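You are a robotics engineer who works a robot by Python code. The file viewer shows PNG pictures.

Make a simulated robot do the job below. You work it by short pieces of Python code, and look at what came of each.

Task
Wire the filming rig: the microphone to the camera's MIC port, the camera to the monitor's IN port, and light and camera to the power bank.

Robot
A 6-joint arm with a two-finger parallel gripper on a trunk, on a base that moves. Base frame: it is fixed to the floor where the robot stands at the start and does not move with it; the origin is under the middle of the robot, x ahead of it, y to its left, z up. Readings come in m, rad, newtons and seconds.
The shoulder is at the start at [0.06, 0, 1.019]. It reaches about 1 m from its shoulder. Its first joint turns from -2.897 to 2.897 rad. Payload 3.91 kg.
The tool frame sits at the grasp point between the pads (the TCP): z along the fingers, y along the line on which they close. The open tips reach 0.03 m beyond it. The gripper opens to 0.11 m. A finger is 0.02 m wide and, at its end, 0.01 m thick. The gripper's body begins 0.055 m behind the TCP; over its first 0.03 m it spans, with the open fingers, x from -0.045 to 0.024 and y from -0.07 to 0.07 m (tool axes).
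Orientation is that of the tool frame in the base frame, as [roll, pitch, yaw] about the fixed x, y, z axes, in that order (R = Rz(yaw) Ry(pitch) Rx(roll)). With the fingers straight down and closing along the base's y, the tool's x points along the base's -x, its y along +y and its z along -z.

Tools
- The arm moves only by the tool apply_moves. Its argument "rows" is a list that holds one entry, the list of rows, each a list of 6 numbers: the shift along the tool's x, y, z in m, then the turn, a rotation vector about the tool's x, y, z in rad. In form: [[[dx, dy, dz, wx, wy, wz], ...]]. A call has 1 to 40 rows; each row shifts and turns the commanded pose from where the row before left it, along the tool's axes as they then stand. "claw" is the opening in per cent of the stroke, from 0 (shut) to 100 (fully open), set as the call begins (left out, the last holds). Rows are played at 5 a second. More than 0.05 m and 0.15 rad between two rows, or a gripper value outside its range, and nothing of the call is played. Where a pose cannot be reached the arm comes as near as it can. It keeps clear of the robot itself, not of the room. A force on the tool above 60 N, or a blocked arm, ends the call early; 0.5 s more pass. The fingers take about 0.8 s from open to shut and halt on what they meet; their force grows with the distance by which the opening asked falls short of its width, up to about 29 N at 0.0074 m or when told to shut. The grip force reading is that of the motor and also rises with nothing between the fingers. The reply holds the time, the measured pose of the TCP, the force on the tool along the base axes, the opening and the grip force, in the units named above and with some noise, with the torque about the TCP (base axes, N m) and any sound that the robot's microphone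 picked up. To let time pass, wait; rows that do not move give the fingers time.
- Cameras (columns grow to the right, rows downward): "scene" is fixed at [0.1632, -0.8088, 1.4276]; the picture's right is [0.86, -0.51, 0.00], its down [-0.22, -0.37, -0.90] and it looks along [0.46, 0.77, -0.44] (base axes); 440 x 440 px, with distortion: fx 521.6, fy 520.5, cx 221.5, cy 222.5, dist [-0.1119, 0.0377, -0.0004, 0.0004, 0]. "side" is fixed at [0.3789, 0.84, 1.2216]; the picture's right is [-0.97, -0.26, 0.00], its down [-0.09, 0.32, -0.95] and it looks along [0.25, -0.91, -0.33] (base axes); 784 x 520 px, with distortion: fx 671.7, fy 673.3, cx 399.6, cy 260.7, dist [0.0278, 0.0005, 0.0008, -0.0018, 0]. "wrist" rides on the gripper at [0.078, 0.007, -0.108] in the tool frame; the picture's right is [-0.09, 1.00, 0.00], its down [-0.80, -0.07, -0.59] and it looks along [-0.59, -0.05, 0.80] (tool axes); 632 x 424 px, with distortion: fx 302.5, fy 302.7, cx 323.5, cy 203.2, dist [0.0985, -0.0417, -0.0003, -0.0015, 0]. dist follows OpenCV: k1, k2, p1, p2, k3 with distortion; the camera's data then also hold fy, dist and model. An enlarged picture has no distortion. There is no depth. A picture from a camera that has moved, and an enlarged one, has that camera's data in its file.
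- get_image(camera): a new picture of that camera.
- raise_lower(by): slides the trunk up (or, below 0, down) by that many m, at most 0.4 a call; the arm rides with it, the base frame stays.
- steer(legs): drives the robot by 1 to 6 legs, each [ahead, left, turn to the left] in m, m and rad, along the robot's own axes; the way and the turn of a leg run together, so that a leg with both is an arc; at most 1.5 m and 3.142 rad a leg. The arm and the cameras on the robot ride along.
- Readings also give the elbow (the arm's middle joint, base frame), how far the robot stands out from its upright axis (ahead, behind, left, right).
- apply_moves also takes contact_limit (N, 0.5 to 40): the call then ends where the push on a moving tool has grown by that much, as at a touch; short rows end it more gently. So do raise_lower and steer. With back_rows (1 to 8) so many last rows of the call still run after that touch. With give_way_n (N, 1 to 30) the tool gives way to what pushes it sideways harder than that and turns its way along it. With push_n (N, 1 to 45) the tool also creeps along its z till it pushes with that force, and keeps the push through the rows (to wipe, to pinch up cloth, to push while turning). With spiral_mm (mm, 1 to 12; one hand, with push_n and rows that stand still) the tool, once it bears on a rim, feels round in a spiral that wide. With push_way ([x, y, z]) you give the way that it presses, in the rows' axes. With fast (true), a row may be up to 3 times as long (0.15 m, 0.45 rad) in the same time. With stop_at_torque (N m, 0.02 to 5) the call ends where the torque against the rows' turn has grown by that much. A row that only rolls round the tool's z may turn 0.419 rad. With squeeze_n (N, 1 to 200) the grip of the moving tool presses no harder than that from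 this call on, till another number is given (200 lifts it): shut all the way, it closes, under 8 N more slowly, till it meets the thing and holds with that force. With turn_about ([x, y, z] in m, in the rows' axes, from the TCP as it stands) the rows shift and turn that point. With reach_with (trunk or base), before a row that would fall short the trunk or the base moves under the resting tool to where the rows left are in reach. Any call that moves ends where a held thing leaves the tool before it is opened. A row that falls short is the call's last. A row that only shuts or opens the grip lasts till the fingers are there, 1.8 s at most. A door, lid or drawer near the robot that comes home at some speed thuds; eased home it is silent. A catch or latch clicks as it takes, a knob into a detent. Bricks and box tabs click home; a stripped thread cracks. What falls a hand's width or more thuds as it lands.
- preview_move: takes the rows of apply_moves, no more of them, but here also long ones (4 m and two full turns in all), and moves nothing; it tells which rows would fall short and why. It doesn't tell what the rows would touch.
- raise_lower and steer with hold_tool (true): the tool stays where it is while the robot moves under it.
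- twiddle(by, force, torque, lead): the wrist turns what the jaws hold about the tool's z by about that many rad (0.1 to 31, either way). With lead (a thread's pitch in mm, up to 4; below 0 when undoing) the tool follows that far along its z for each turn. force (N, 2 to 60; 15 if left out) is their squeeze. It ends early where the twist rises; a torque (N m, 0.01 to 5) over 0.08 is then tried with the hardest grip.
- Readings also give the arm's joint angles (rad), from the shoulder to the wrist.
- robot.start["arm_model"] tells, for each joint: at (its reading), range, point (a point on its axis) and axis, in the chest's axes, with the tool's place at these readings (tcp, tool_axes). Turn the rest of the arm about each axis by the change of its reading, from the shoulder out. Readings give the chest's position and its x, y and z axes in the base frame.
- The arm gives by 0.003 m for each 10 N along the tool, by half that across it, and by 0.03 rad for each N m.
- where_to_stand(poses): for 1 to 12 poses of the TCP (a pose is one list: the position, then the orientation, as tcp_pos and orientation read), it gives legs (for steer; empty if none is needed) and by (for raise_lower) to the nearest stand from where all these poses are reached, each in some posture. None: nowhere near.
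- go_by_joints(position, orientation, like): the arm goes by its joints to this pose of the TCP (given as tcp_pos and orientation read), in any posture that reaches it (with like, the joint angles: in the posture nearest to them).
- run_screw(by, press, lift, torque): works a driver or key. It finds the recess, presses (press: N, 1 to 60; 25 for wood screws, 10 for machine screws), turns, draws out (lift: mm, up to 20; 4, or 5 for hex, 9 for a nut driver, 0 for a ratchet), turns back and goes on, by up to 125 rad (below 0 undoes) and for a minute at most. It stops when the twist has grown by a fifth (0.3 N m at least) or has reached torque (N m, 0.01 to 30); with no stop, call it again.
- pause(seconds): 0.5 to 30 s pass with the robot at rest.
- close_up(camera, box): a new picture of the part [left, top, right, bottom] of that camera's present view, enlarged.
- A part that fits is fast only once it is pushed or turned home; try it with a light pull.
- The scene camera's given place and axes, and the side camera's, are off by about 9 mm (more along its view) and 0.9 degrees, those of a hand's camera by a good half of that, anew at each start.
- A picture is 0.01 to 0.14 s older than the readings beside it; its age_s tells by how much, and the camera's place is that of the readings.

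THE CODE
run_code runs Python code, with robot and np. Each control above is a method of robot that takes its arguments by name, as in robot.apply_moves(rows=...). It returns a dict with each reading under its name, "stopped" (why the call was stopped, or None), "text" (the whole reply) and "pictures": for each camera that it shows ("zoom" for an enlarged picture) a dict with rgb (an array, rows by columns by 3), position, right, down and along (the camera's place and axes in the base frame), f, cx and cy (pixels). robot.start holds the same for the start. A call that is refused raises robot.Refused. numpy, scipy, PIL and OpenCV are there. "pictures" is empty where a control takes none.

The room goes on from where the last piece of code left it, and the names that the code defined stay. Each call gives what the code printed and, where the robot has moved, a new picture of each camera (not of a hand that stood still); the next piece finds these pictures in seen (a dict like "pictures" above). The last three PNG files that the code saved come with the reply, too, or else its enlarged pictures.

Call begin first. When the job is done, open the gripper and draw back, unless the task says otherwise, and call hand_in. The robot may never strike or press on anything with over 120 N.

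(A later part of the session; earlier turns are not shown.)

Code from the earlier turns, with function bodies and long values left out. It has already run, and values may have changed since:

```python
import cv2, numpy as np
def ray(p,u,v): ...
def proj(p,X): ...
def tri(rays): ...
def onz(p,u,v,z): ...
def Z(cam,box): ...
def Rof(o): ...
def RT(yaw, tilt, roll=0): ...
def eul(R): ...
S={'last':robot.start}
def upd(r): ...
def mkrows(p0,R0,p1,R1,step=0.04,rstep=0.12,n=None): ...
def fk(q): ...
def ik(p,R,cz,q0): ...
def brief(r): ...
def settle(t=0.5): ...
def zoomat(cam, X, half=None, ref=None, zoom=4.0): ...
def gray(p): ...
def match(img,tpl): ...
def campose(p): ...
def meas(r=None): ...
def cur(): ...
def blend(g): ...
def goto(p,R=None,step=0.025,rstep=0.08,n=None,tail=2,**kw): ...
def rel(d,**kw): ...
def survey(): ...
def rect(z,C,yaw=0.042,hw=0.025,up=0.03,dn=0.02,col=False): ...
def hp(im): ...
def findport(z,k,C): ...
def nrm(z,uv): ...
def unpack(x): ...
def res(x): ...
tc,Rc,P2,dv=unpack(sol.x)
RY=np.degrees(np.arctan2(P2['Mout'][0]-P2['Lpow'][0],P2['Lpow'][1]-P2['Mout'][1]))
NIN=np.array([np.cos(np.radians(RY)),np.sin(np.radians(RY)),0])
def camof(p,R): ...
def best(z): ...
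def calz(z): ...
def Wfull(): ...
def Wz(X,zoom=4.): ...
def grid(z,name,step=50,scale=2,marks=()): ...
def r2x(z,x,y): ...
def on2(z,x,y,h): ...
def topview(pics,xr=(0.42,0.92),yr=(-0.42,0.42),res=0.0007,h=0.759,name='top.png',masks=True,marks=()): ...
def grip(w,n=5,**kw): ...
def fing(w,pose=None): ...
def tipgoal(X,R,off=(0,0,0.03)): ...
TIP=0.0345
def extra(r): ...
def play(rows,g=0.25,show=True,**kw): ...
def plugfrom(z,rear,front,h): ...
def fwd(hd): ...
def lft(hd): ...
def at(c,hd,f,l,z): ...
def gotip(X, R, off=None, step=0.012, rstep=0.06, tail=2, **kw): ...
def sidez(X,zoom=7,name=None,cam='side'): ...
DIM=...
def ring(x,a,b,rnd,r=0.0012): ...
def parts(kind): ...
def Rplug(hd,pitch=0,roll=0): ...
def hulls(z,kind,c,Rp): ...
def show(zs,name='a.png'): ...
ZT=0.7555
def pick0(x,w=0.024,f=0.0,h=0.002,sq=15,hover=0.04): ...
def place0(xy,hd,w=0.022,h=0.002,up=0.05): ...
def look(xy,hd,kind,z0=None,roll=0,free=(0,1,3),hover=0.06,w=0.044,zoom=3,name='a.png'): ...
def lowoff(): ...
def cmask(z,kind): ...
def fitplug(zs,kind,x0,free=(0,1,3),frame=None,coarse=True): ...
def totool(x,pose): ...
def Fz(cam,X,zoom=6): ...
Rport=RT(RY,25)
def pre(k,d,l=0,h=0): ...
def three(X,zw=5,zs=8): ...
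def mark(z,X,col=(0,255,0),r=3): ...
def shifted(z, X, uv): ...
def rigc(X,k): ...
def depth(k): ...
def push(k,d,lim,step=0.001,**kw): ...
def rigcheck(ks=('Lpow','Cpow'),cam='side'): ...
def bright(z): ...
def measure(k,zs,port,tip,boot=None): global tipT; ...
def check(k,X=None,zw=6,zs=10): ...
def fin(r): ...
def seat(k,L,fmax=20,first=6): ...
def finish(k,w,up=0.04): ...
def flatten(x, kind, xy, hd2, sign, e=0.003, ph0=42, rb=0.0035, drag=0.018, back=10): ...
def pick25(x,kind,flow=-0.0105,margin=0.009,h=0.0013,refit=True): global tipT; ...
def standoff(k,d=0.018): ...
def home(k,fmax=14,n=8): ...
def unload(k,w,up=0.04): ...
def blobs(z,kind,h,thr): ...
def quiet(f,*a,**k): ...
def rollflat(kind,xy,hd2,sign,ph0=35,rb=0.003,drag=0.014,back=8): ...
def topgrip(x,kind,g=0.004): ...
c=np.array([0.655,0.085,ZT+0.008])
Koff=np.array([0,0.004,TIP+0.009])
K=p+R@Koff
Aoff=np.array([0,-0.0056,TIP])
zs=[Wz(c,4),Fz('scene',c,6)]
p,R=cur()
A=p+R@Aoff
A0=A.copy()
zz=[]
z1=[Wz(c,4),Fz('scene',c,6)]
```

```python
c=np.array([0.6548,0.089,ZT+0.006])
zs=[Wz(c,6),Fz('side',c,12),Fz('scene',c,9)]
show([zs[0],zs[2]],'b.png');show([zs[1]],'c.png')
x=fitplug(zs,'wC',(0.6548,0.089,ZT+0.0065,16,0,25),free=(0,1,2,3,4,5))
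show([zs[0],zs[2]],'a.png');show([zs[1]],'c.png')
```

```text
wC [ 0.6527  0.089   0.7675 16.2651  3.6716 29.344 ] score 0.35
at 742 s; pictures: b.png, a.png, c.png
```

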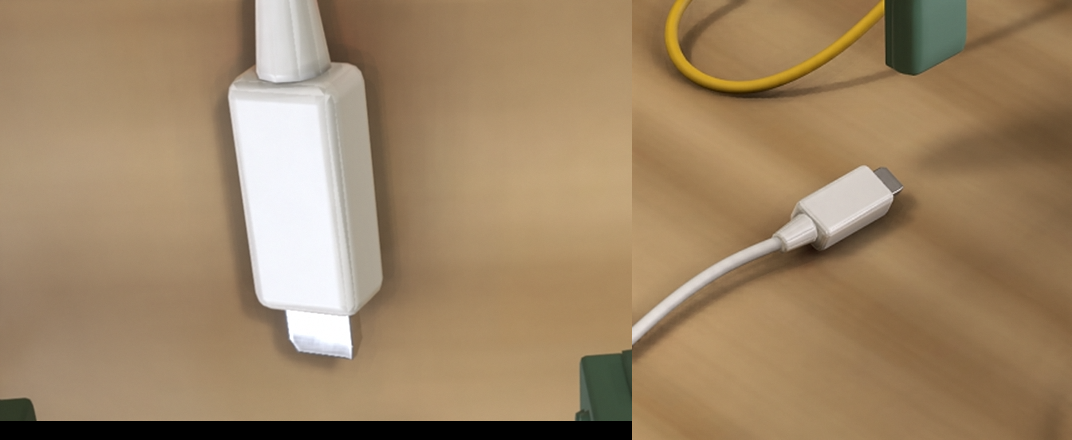

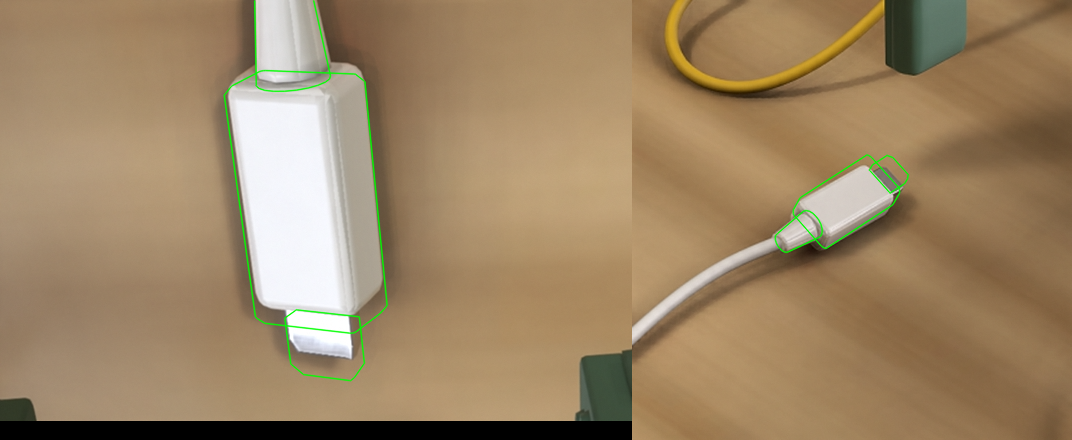

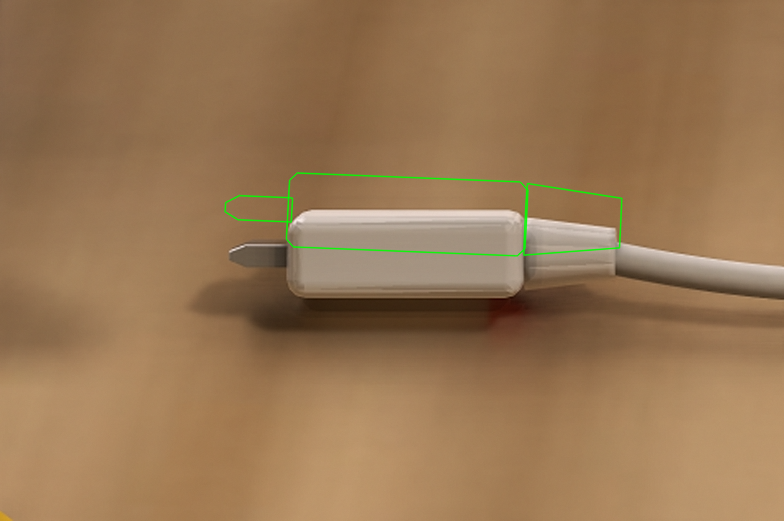

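```python
z=Wz(c,4)
x=fitplug([z],'wC',(0.6548,0.089,ZT+0.0064,16,0,30),free=(0,1,3))
show([z],'c.png')
hd=x[3];flow=-0.0105
R=RT(hd,25,22)
up=-(RT(hd,0,22)[:,2])
X=at(x,hd,flow,0.0003,ZT+0.0062)
gotip(X+up*0.025,R,off=lowoff(),claw=0.021/0.11*100,g=0.5)
r=gotip(X,R,off=lowoff(),step=0.004,g=0.2)
zs=[Wz(c,4),Fz('scene',c,6),Fz('side',c,8)]
show([bright(zs[0]),bright(zs[1])],'a.png');show([bright(zs[2])],'b.png')
```

```text
wC [ 0.6539  0.0889  0.7619 15.644   0.     30.    ] score 0.93
t 745.1 p [0.6445 0.0631 0.8165] err [ 0.   0.1 -2.5] [-0. -2. -3.] F [0.12, -0.03, -0.32] w 0.0215 g 0.1
t 746.8 p [0.6419 0.0721 0.795 ] err [-0.1  0.3  1.9] [-5. -7. -4.] F [0.8, -2.01, 3.55] w 0.0214 g 0.3
at 747 s; pictures: scene, wrist, side, c.png, a.png, b.png
```

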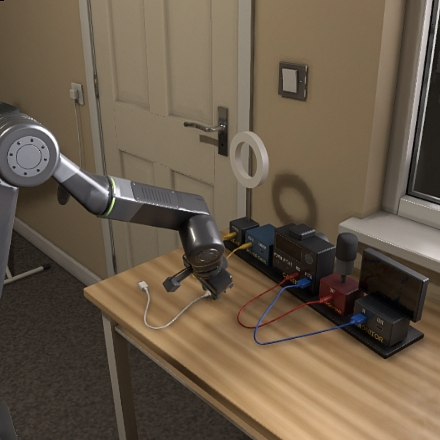

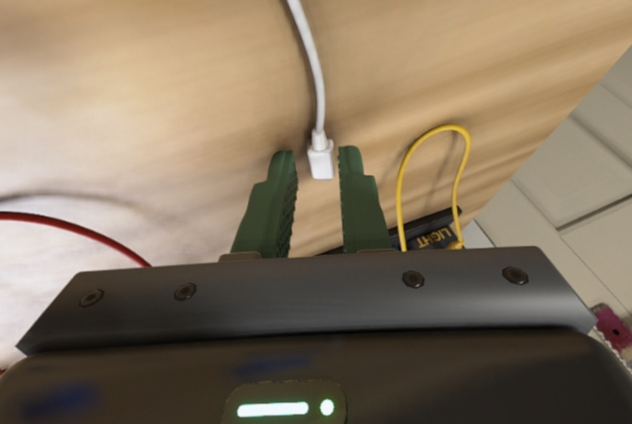

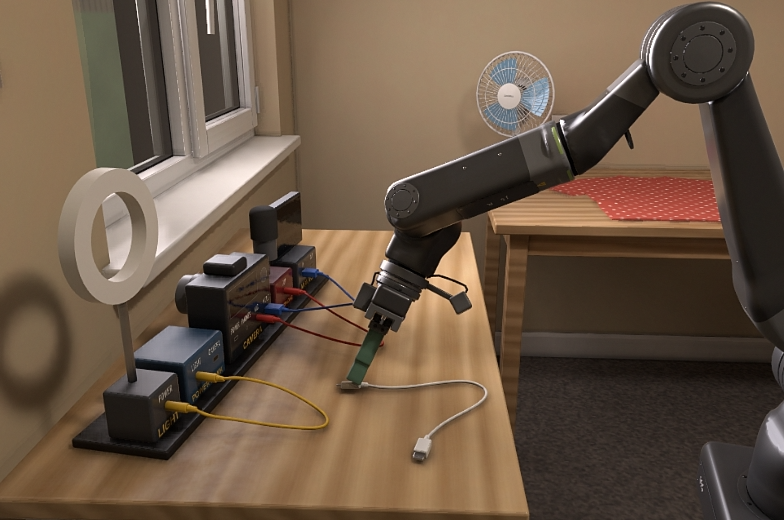

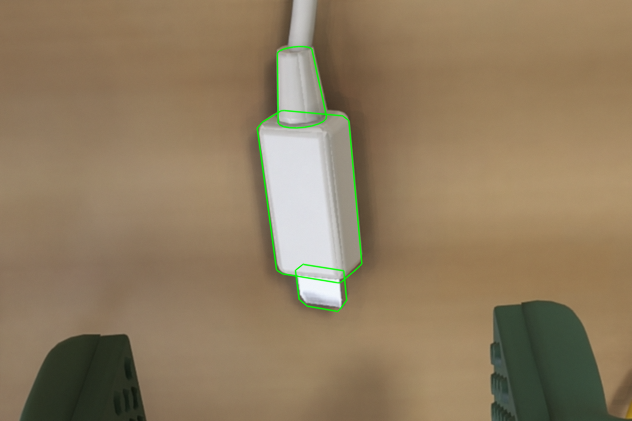

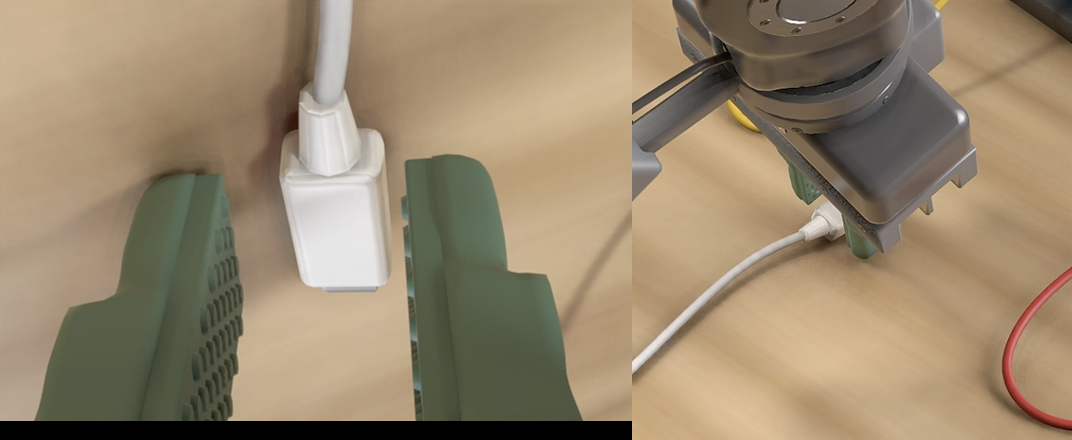

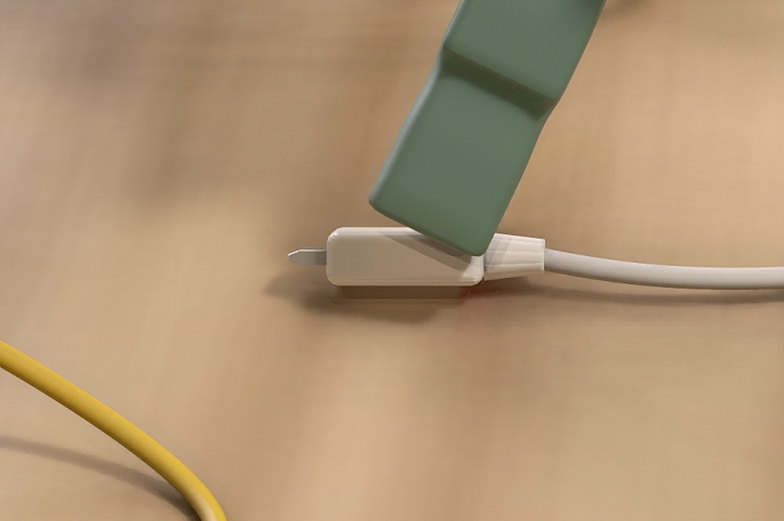

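```python
X=at(x,hd,flow+0.002,0.002,ZT+0.0070)
gotip(X,R,off=lowoff(),step=0.002,g=0.1,claw=0.0175/0.11*100)
X=at(x,hd,flow+0.002,0.002,ZT+0.0060)
gotip(X,R,off=lowoff(),step=0.002,g=0.1)
r=grip(0,n=9,squeeze_n=3)
z0=[Wz(c,4),Fz('side',c,8)]
for ro,h,l in [(14,0.0044,0.003),(6,0.0027,0.0038),(0,0.0014,0.004)]:
    r=gotip(at(x,hd,flow+0.002,l,ZT+h),RT(hd,25,ro),off=lowoff(),step=0.001,rstep=0.04,g=0.1)
z1=[Wz(c,4),Fz('side',c,8)]
show([bright(z) for z in z0],'a.png');show([bright(z) for z in z1],'b.png')
```

```text
t 747.7 p [0.6433 0.0742 0.7953] err [-1.  -0.4 -0.6] [-1.  3. -1.] F [-0.66, -1.43, 2.21] w 0.0174 g 0.2
t 748.4 p [0.6433 0.0742 0.7946] err [-1.6  0.4  1.6] [-1.  5. -1.] F [-1.96, -1.33, 2.59] w 0.0174 g 0.0
t 751.0 p [0.6432 0.0744 0.7947] err [-0.6  1.8  1. ] [ 1. -3.  5.] F [-0.62, -0.62, 2.38] w 0.0125 g 3.2
t 752.3 p [0.642  0.0797 0.7944] err [ 0.8 -0.2  0.8] [4. 1. 4.] F [0.03, -0.57, 2.6] w 0.0125 g 3.7
t 753.6 p [0.6404 0.0852 0.7936] err [ 1.  -0.1  1. ] [ 3. -1.  4.] F [0.06, -0.69, 1.95] w 0.0125 g 3.1
t 754.7 p [0.6393 0.0891 0.7924] err [-0.3  1.3  0.5] [ 3. -1.  2.] F [0.83, -0.76, 3.0] w 0.0125 g 3.8
at 755 s; pictures: scene, wrist, side, a.png, b.png
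```

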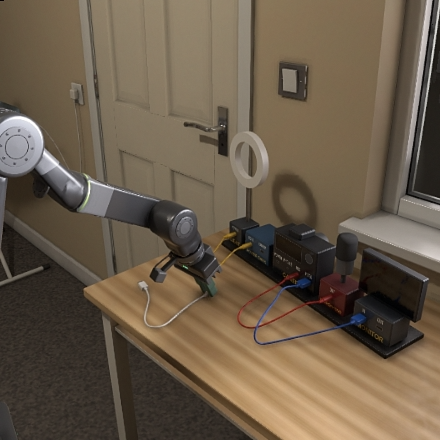

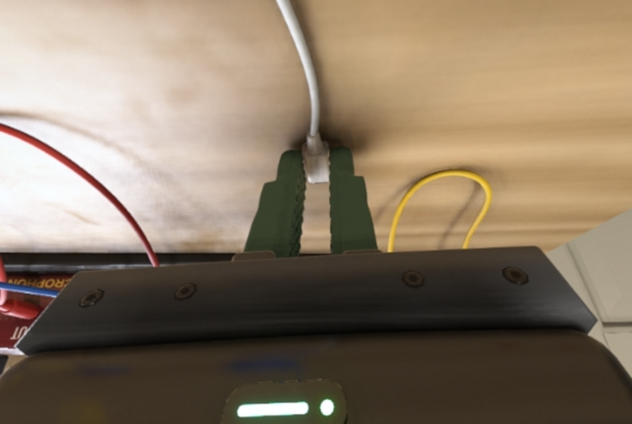

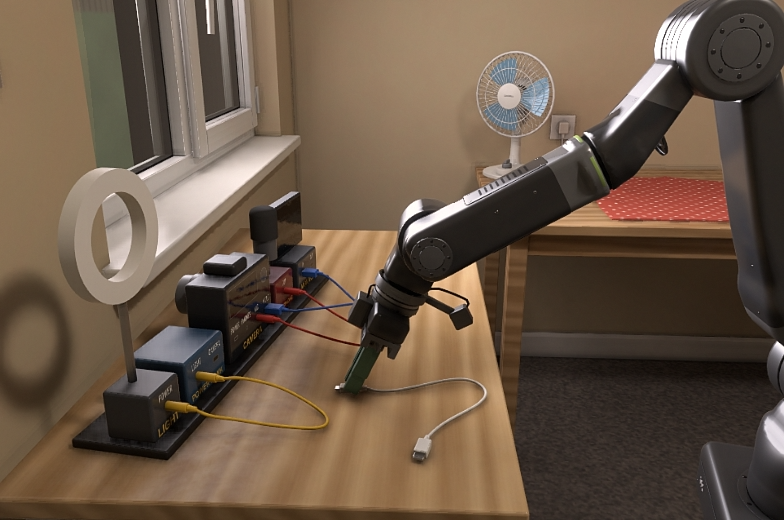

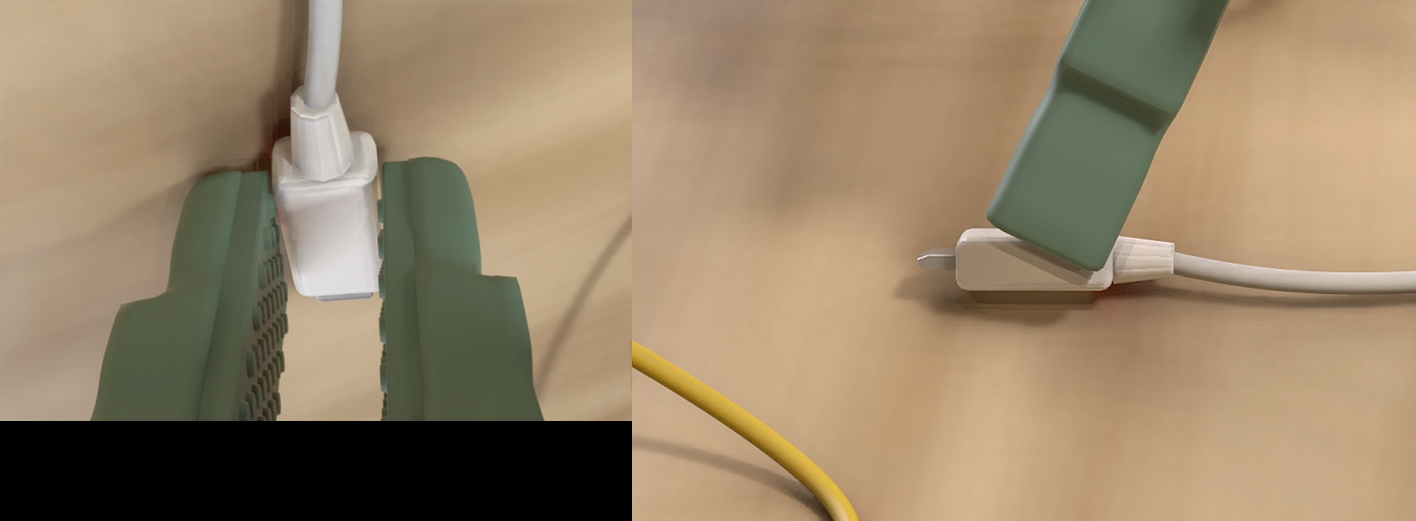

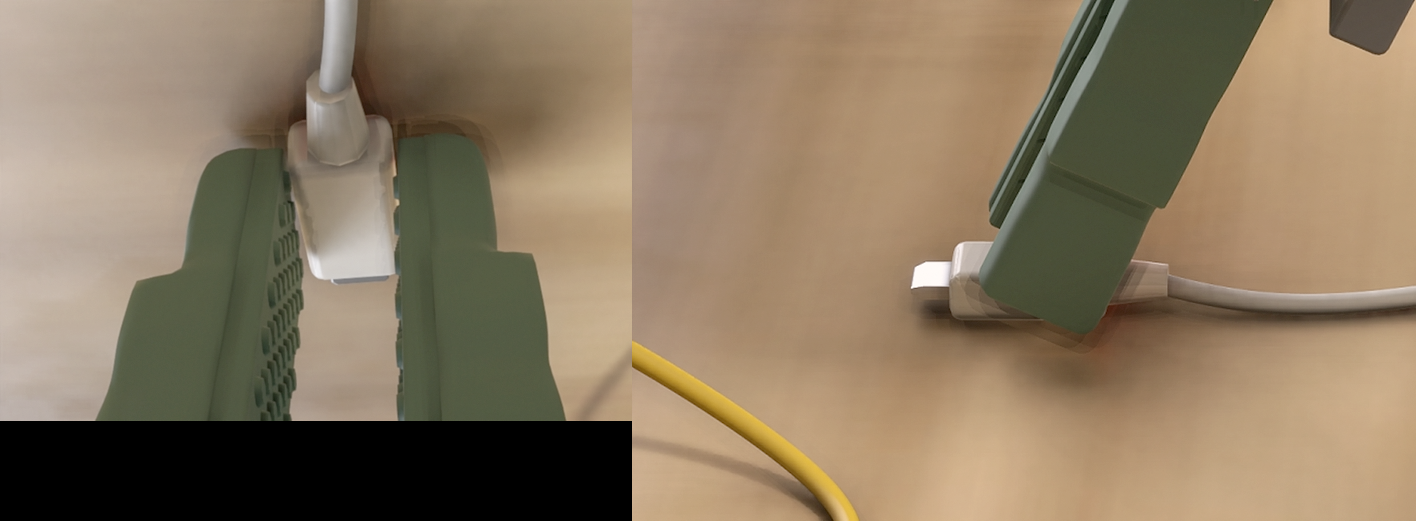

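```python
r=grip(0,n=5,squeeze_n=200)
rel((0,0,0.03),step=0.008)
D=DIM['wC'];h=0.0013
tipT=lowoff()+RT(0,25).T@np.array([-(flow+0.001)+D['L']/2+D['pin'][0]-0.001,0.000,D['t']/2-h])
print(tipT)
gotip(pre('Cpow',0.075),Rport,off=tipT,step=0.008)
```

```text
t 755.8 p [0.6392 0.0892 0.7925] err [-0.3  1.2  0.5] [ 3. -3.  1.] F [-0.34, 0.39, 2.75] w 0.0117 g 29.1
t 757.1 p [0.6391 0.0894 0.8222] err [-0.4  0.8 -1. ] [ 2. -1.  1.] F [-0.26, -0.21, -0.08] w 0.0117 g 28.7
[-0.017   0.      0.0441]
t 759.8 p [0.7173 0.0673 0.8365] err [-0.4 -0.5 -0.6] [ 2. -3.  1.] F [0.48, 0.22, -0.44] w 0.0117 g 29.2
at 760 s; pictures: scene, wrist, side
```

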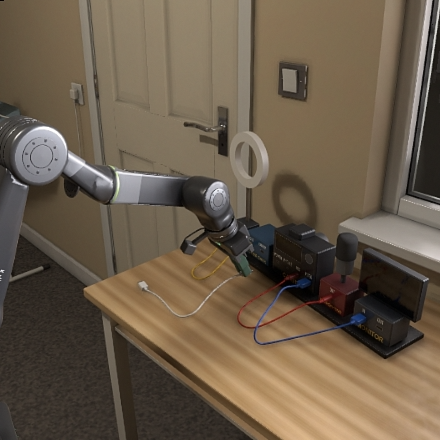

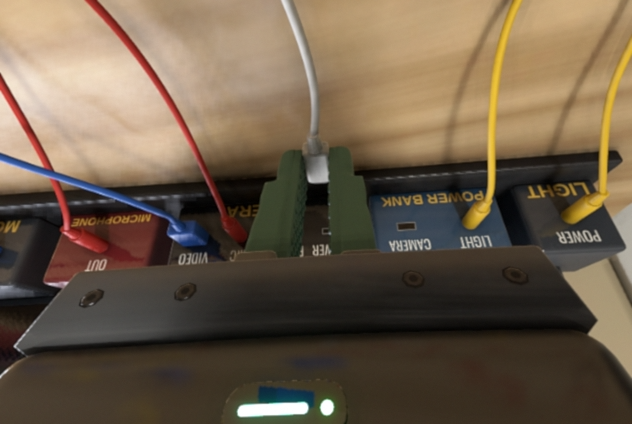

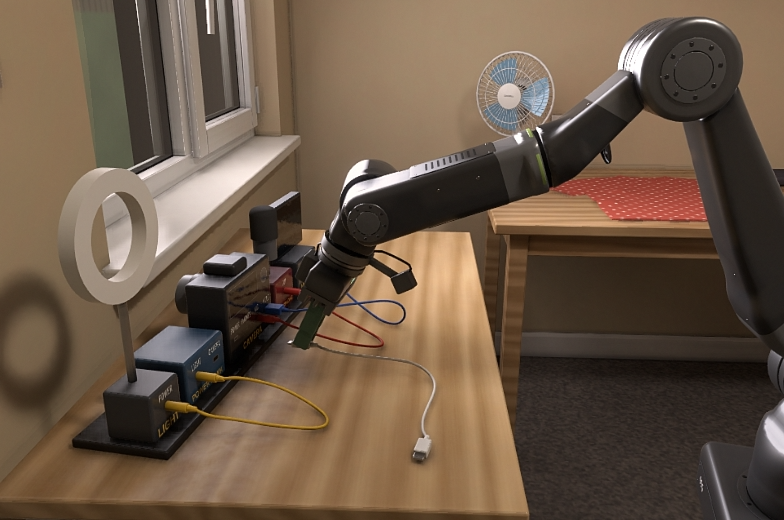

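```python
zs=standoff('Cpow')
```

```text
t 762.3 p [0.7745 0.0707 0.8362] err [ 0.8  0.3 -1.8] [ 2. -4.  1.] F [0.53, -0.43, -0.16] w 0.0117 g 28.6
[array([329., 294.]), array([281., 250.]), array([267., 198.])]
at 762 s; pictures: scene, wrist, side, a.png, b.png
```

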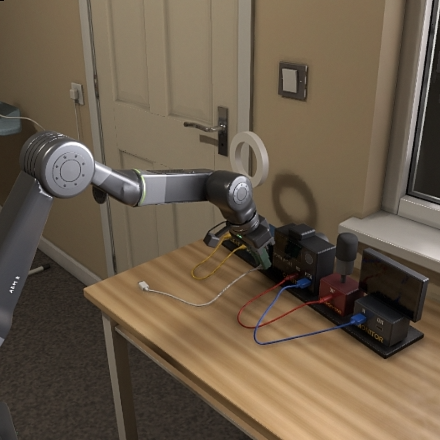

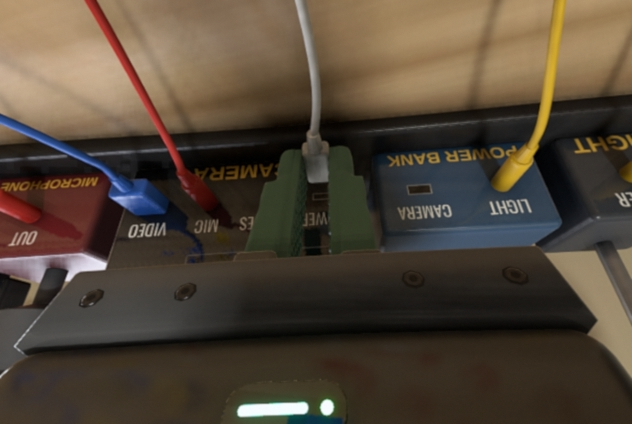

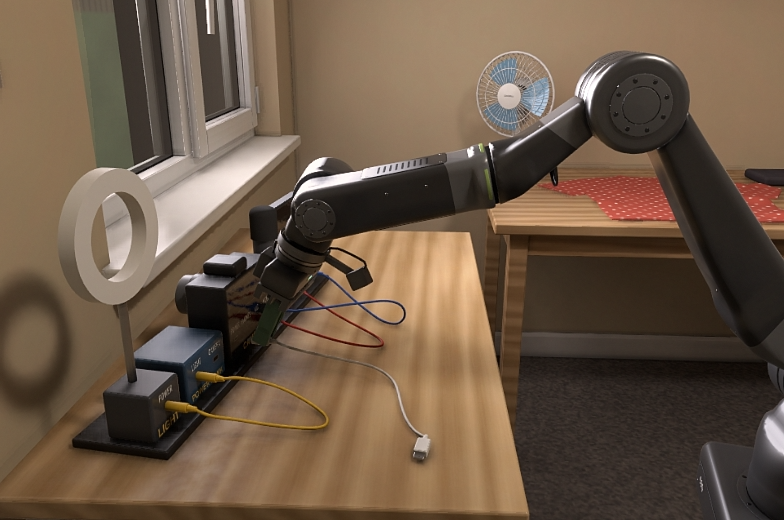

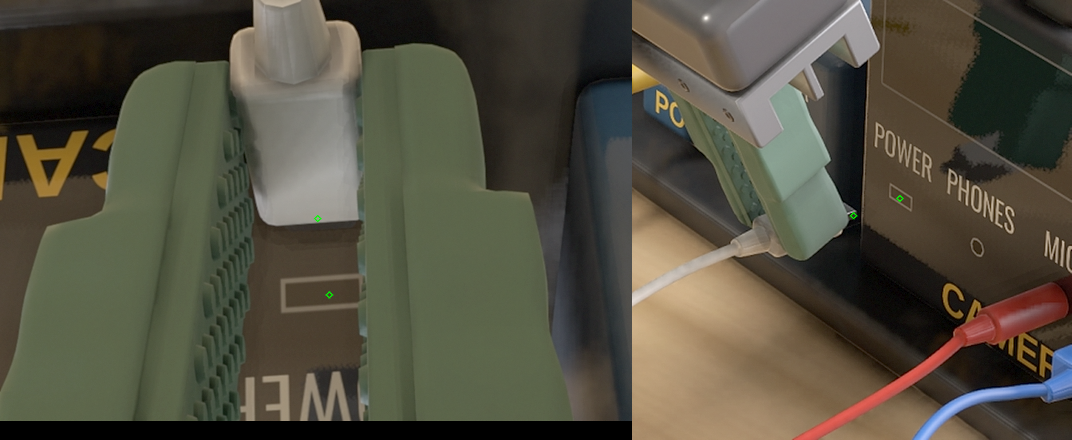

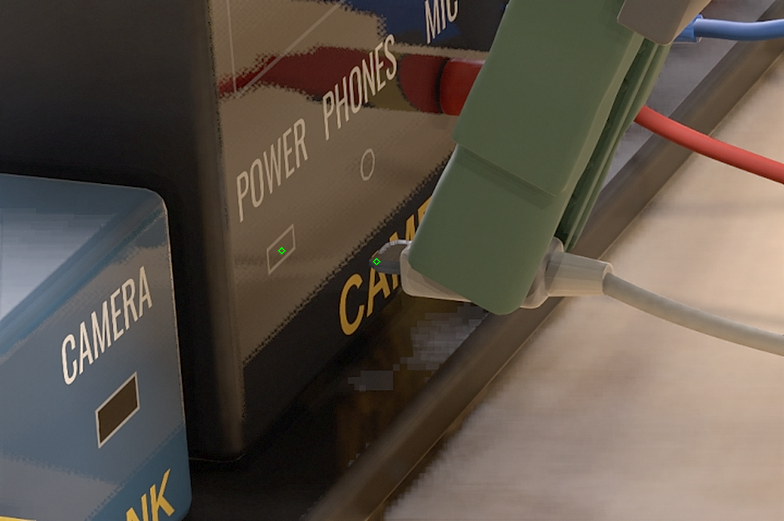

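```python
k='Cpow'
Xm=pre(k,0.012)
zs=[Wz(Xm,7),Fz('side',Xm,16),Fz('scene',Xm,16)]
print('pred port',[proj(z,P2[k])[0].round(0) for z in zs],'pred tip',[proj(z,cur()[0]+cur()[1]@tipT)[0].round(0) for z in zs])
def gam(z,g=0.55):
    z=dict(z);z['rgb']=(255*(z['rgb']/255.)**g).astype(np.uint8);return z
show([gam(zs[0]),gam(zs[2])],'a.png');show([gam(zs[1])],'b.png')
```

```text
pred port [array([324., 279.]), array([261., 248.]), array([282., 201.])] pred tip [array([308., 173.]), array([448., 270.]), array([193., 235.])]
at 762 s; pictures: a.png, b.png
```

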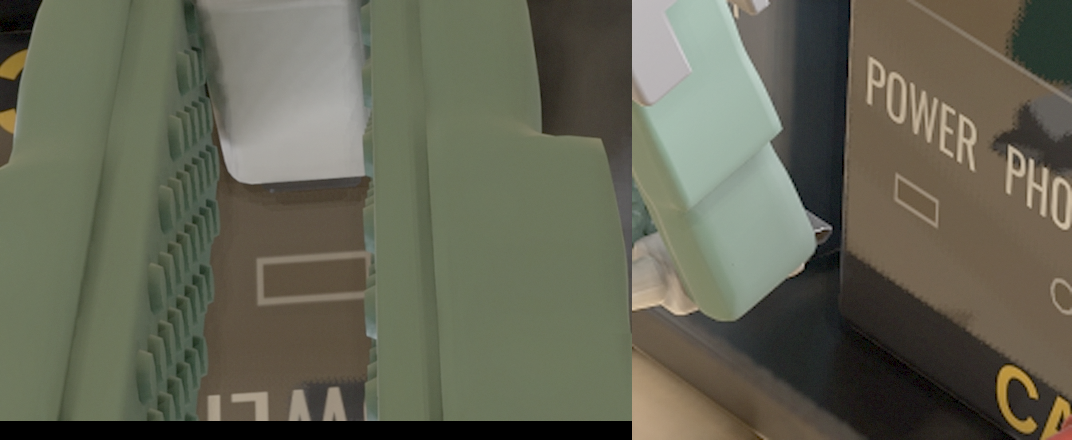

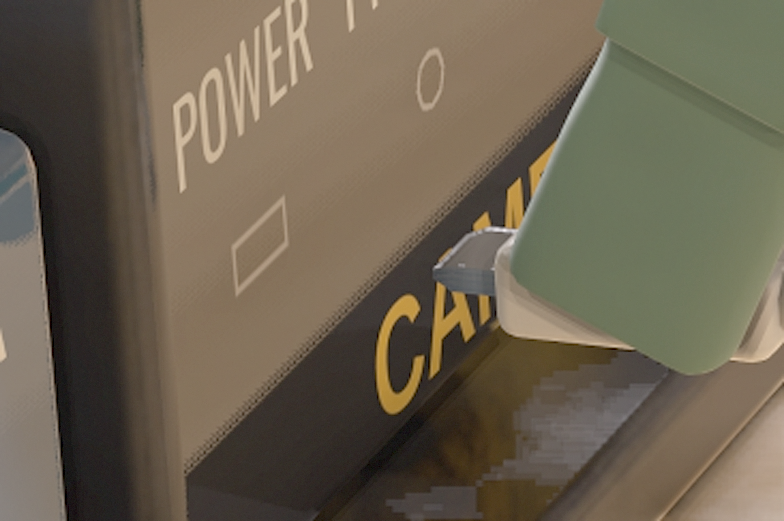

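```python
measure(k,zs,[(324,278),(261,246),(284,200)],[(316,189),(449,257),(186,225)])
gotip(pre(k,0.003),Rport,off=tipT,step=0.003,g=0)
Xm=pre(k,0.003)
zs=[Wz(Xm,7),Fz('side',Xm,16),Fz('scene',Xm,16)]
print('pred port',[proj(z,P2[k])[0].round(0) for z in zs],'pred tip',[proj(z,cur()[0]+cur()[1]@tipT)[0].round(0) for z in zs])
show([gam(zs[0]),gam(zs[2])],'a.png');show([gam(zs[1])],'b.png')
```

```text
tip [-18.5784   0.9425   1.208 ] [0.0006, 0.0002, 0.0005]
tipT [-0.0169  0.0009  0.0423]
t 764.0 p [0.7902 0.0706 0.835 ] err [-1.7 -2.4  0.5] [ 2. -4.  1.] F [-0.22, -0.57, 0.16] w 0.0117 g 29.2
pred port [array([326., 225.]), array([355., 257.]), array([236., 217.])] pred tip [array([324., 206.]), array([387., 260.]), array([221., 222.])]
at 764 s; pictures: scene, wrist, side, a.png, b.png
```

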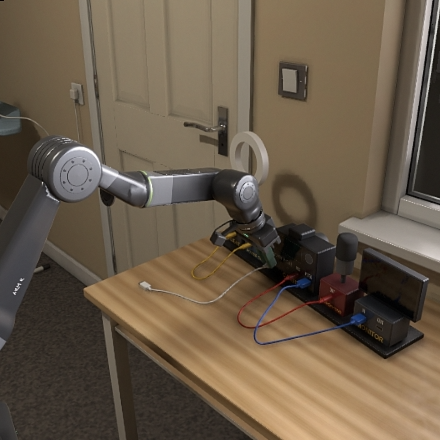

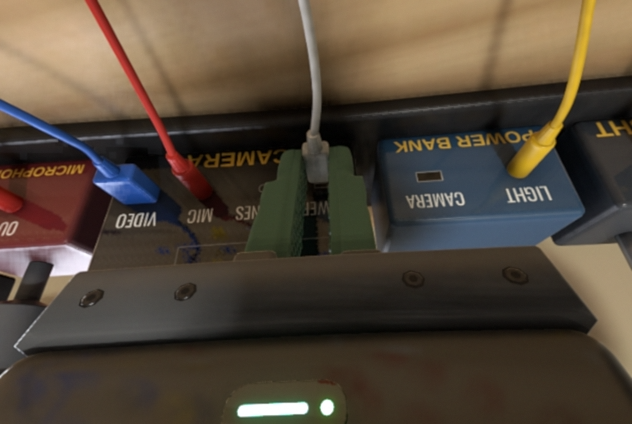

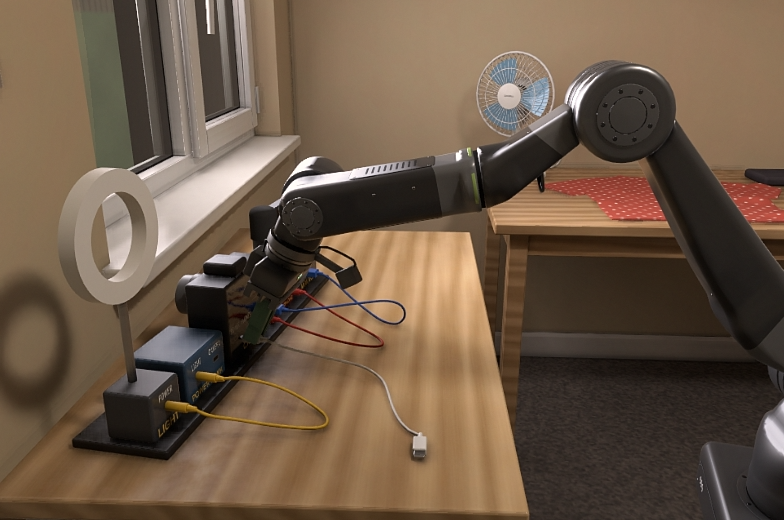

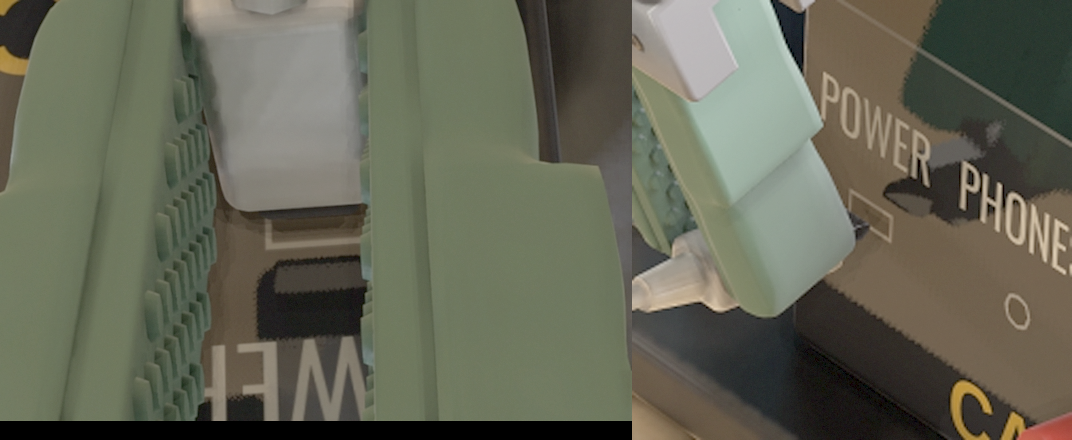

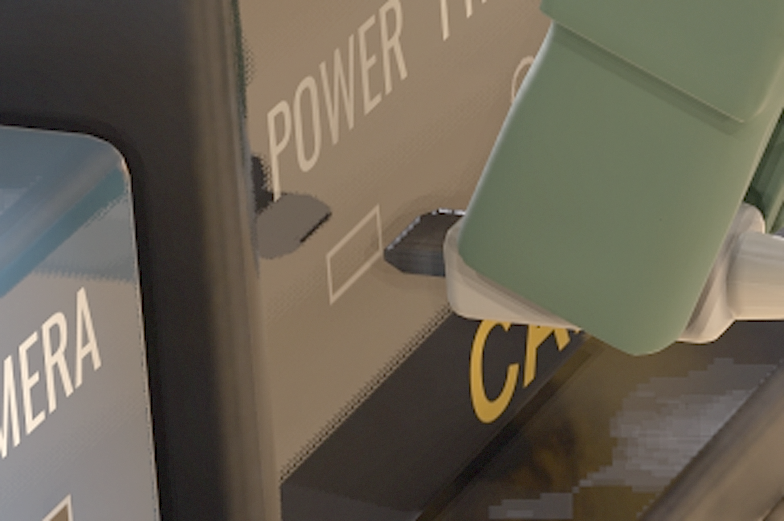

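```python
def avgpose(n=6):
    ps=[]
    for i in range(n):
        r=robot.pause(seconds=0.5);ps.append(r['tcp_pos'])
    ps=np.array(ps);print('mean-cur mm',((ps.mean(0)-cur()[0])*1000).round(2),'sd',(ps.std(0)*1000).round(2));return ps.mean(0)
avgpose()
def chk(k,d=0.003):
    Xm=pre(k,d)
    zs=[Wz(Xm,7),Fz('side',Xm,16),Fz('scene',Xm,16)]
    print('pred port',[proj(z,P2[k])[0].round(0) for z in zs],'pred tip',[proj(z,cur()[0]+cur()[1]@tipT)[0].round(0) for z in zs])
    show([gam(zs[0]),gam(zs[2])],'a.png');show([gam(zs[1])],'b.png');return zs
zs=chk(k)
```

```text
mean-cur mm [-1.66 -2.32  0.5 ] sd [0. 0. 0.]
pred port [array([326., 225.]), array([355., 257.]), array([236., 217.])] pred tip [array([323., 206.]), array([387., 260.]), array([221., 222.])]
at 767 s; pictures: scene, wrist, side, a.png, b.png
```

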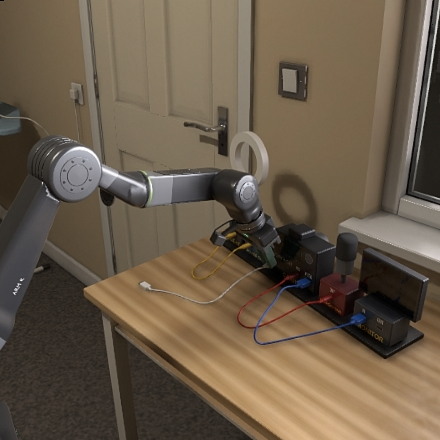

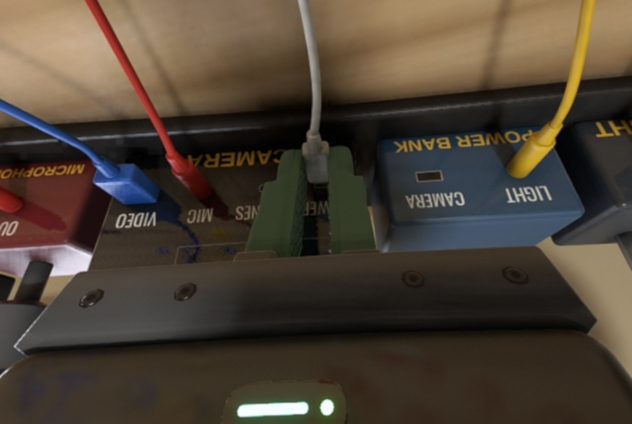

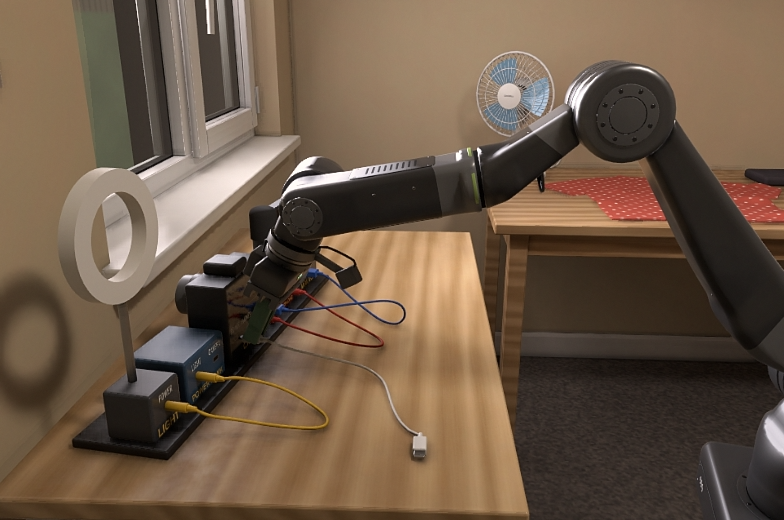

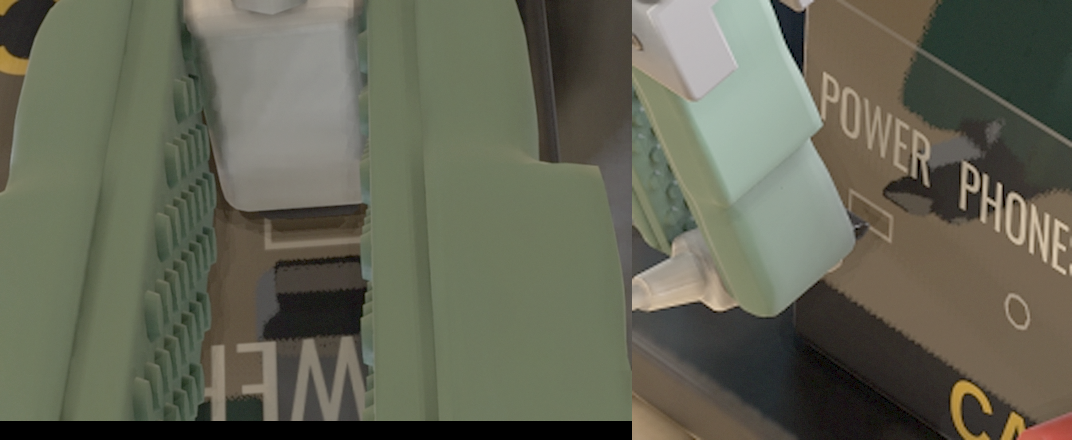

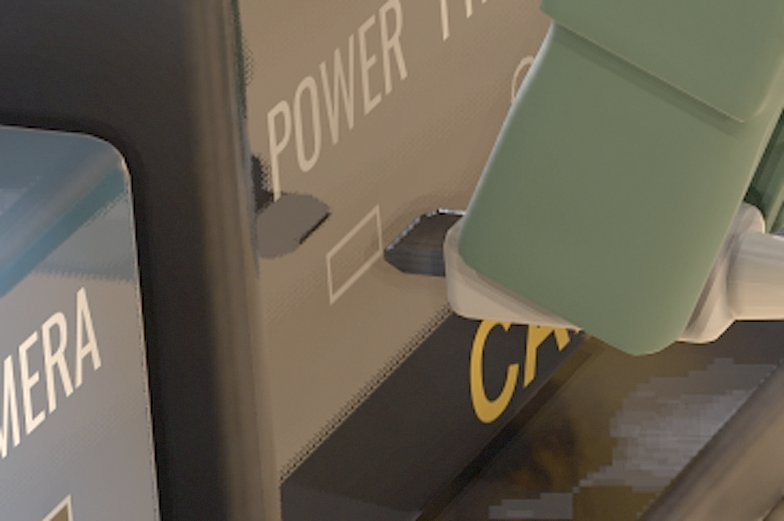

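```python
def nudge(k,df,dl,dh):
    # tip is measured at (df,dl,dh) mm from where it was thought: take that into tipT
    global tipT
    p,R=cur();tipT=tipT+R.T@(NIN*df+lft(RY)*dl+np.array([0,0,dh]))*1e-3
nudge(k,-1,-1.0,1.8)
gotip(pre(k,0.003),Rport,off=tipT,step=0.001,g=0)
zs=chk(k)
```

```text
t 768.1 p [0.7911 0.0717 0.8332] err [-0.5 -1.6  0.2] [ 2. -4.  1.] F [-0.43, 0.55, -0.36] w 0.0117 g 29.7
pred port [array([323., 221.]), array([355., 257.]), array([236., 217.])] pred tip [array([320., 203.]), array([387., 260.]), array([221., 222.])]
at 768 s; pictures: scene, wrist, side, a.png, b.png
```

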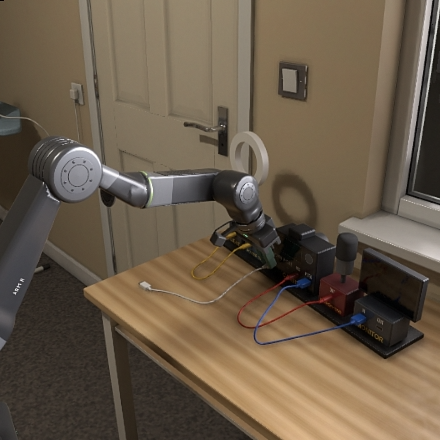

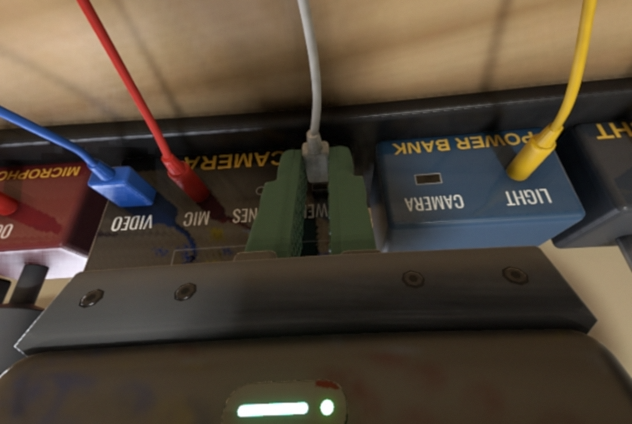

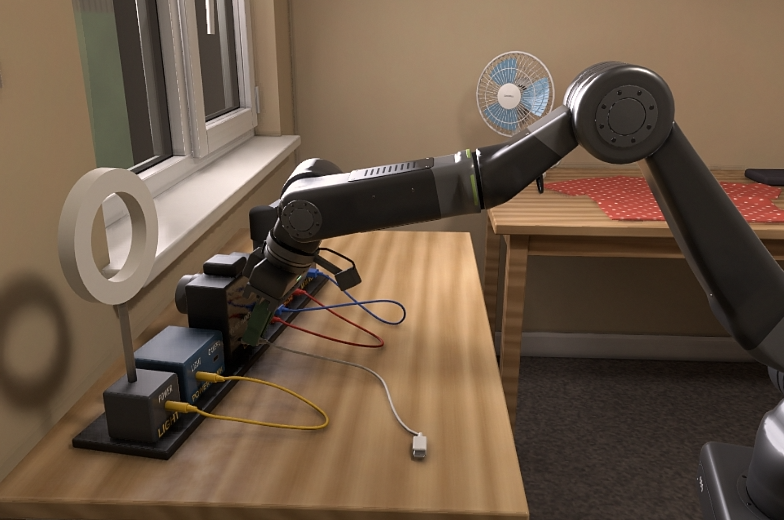

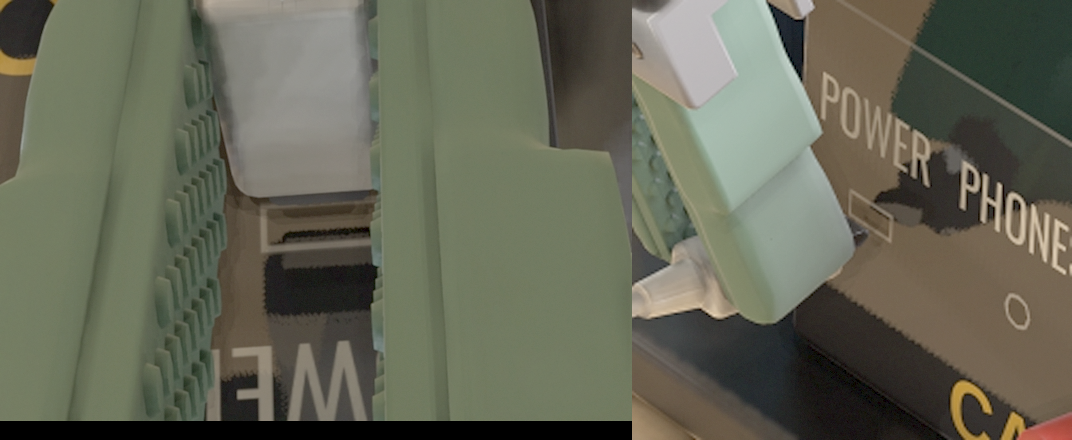

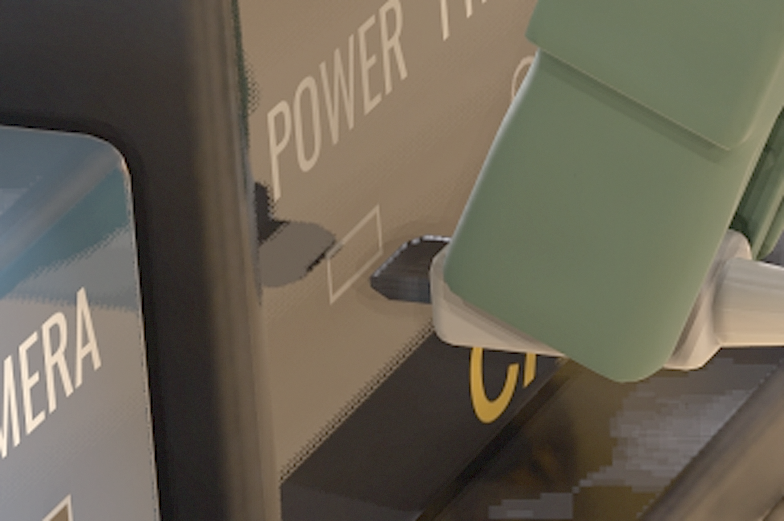

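```python
nudge(k,0,0,-0.45)
gotip(pre(k,0.002),Rport,off=tipT,step=0.001,g=0)
print(seat(k,7,14))
zs=chk(k,0.005)
```

```text
t 769.0 p [0.7921 0.0717 0.8336] err [-0.8 -0.4  0.5] [ 2. -4.  1.] F [-0.64, -0.03, 0.3] w 0.0117 g 28.9
t 770.6 p [0.7951 0.0719 0.8336] err [-1.1 -1.2  2.1] [ 4. -4.  1.] F [-2.03, -0.39, 2.38] w 0.0117 g 29.3
   tip [ 1. -0.  0.] torque [0.0, -0.03, -0.01]
t 771.8 p [0.7966 0.072  0.8336] err [-1.  -0.6  1.7] [ 2.  8. -0.] F [-5.08, -1.09, 0.34] w 0.0117 g 29.4
   tip [ 2.5 -0.   0. ] torque [-0.03, 0.13, -0.02]
t 773.0 p [0.7981 0.0721 0.8336] err [-2.1 -0.5  1.8] [ 2.  8. -0.] F [-5.92, -1.4, 0.34] w 0.0117 g 28.9
   tip [ 4. -0.  0.] torque [-0.05, 0.14, -0.04]
t 774.2 p [0.7996 0.0721 0.8336] err [-2.9 -1.5  1.7] [ 4. 12.  4.] F [-7.61, 1.49, -0.04] w 0.0117 g 29.2
   tip [ 5.5 -0.   0. ] torque [0.06, 0.19, 0.08]
t 775.4 p [0.8011 0.0722 0.8336] err [-2.5 -0.9  1.6] [ 2. 15.  2.] F [-10.45, 0.51, 1.02] w 0.0117 g 29.2
   tip [ 7. -0.  0.] torque [0.04, 0.27, 0.02]
t 776.6 p [0.8026 0.0723 0.8336] err [-1.5 -1.4  1.2] [ 3. 12.  1.] F [-8.48, 0.62, 1.03] w 0.0117 g 29.4 heard: snap
   tip [ 8.5 -0.   0. ] torque [0.02, 0.18, 0.01]
True
pred port [array([330., 248.]), array([340., 257.]), array([243., 209.])] pred tip [array([339., 304.]), array([251., 249.]), array([285., 194.])]
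at 777 s; pictures: scene, wrist, side, a.png, b.png
```

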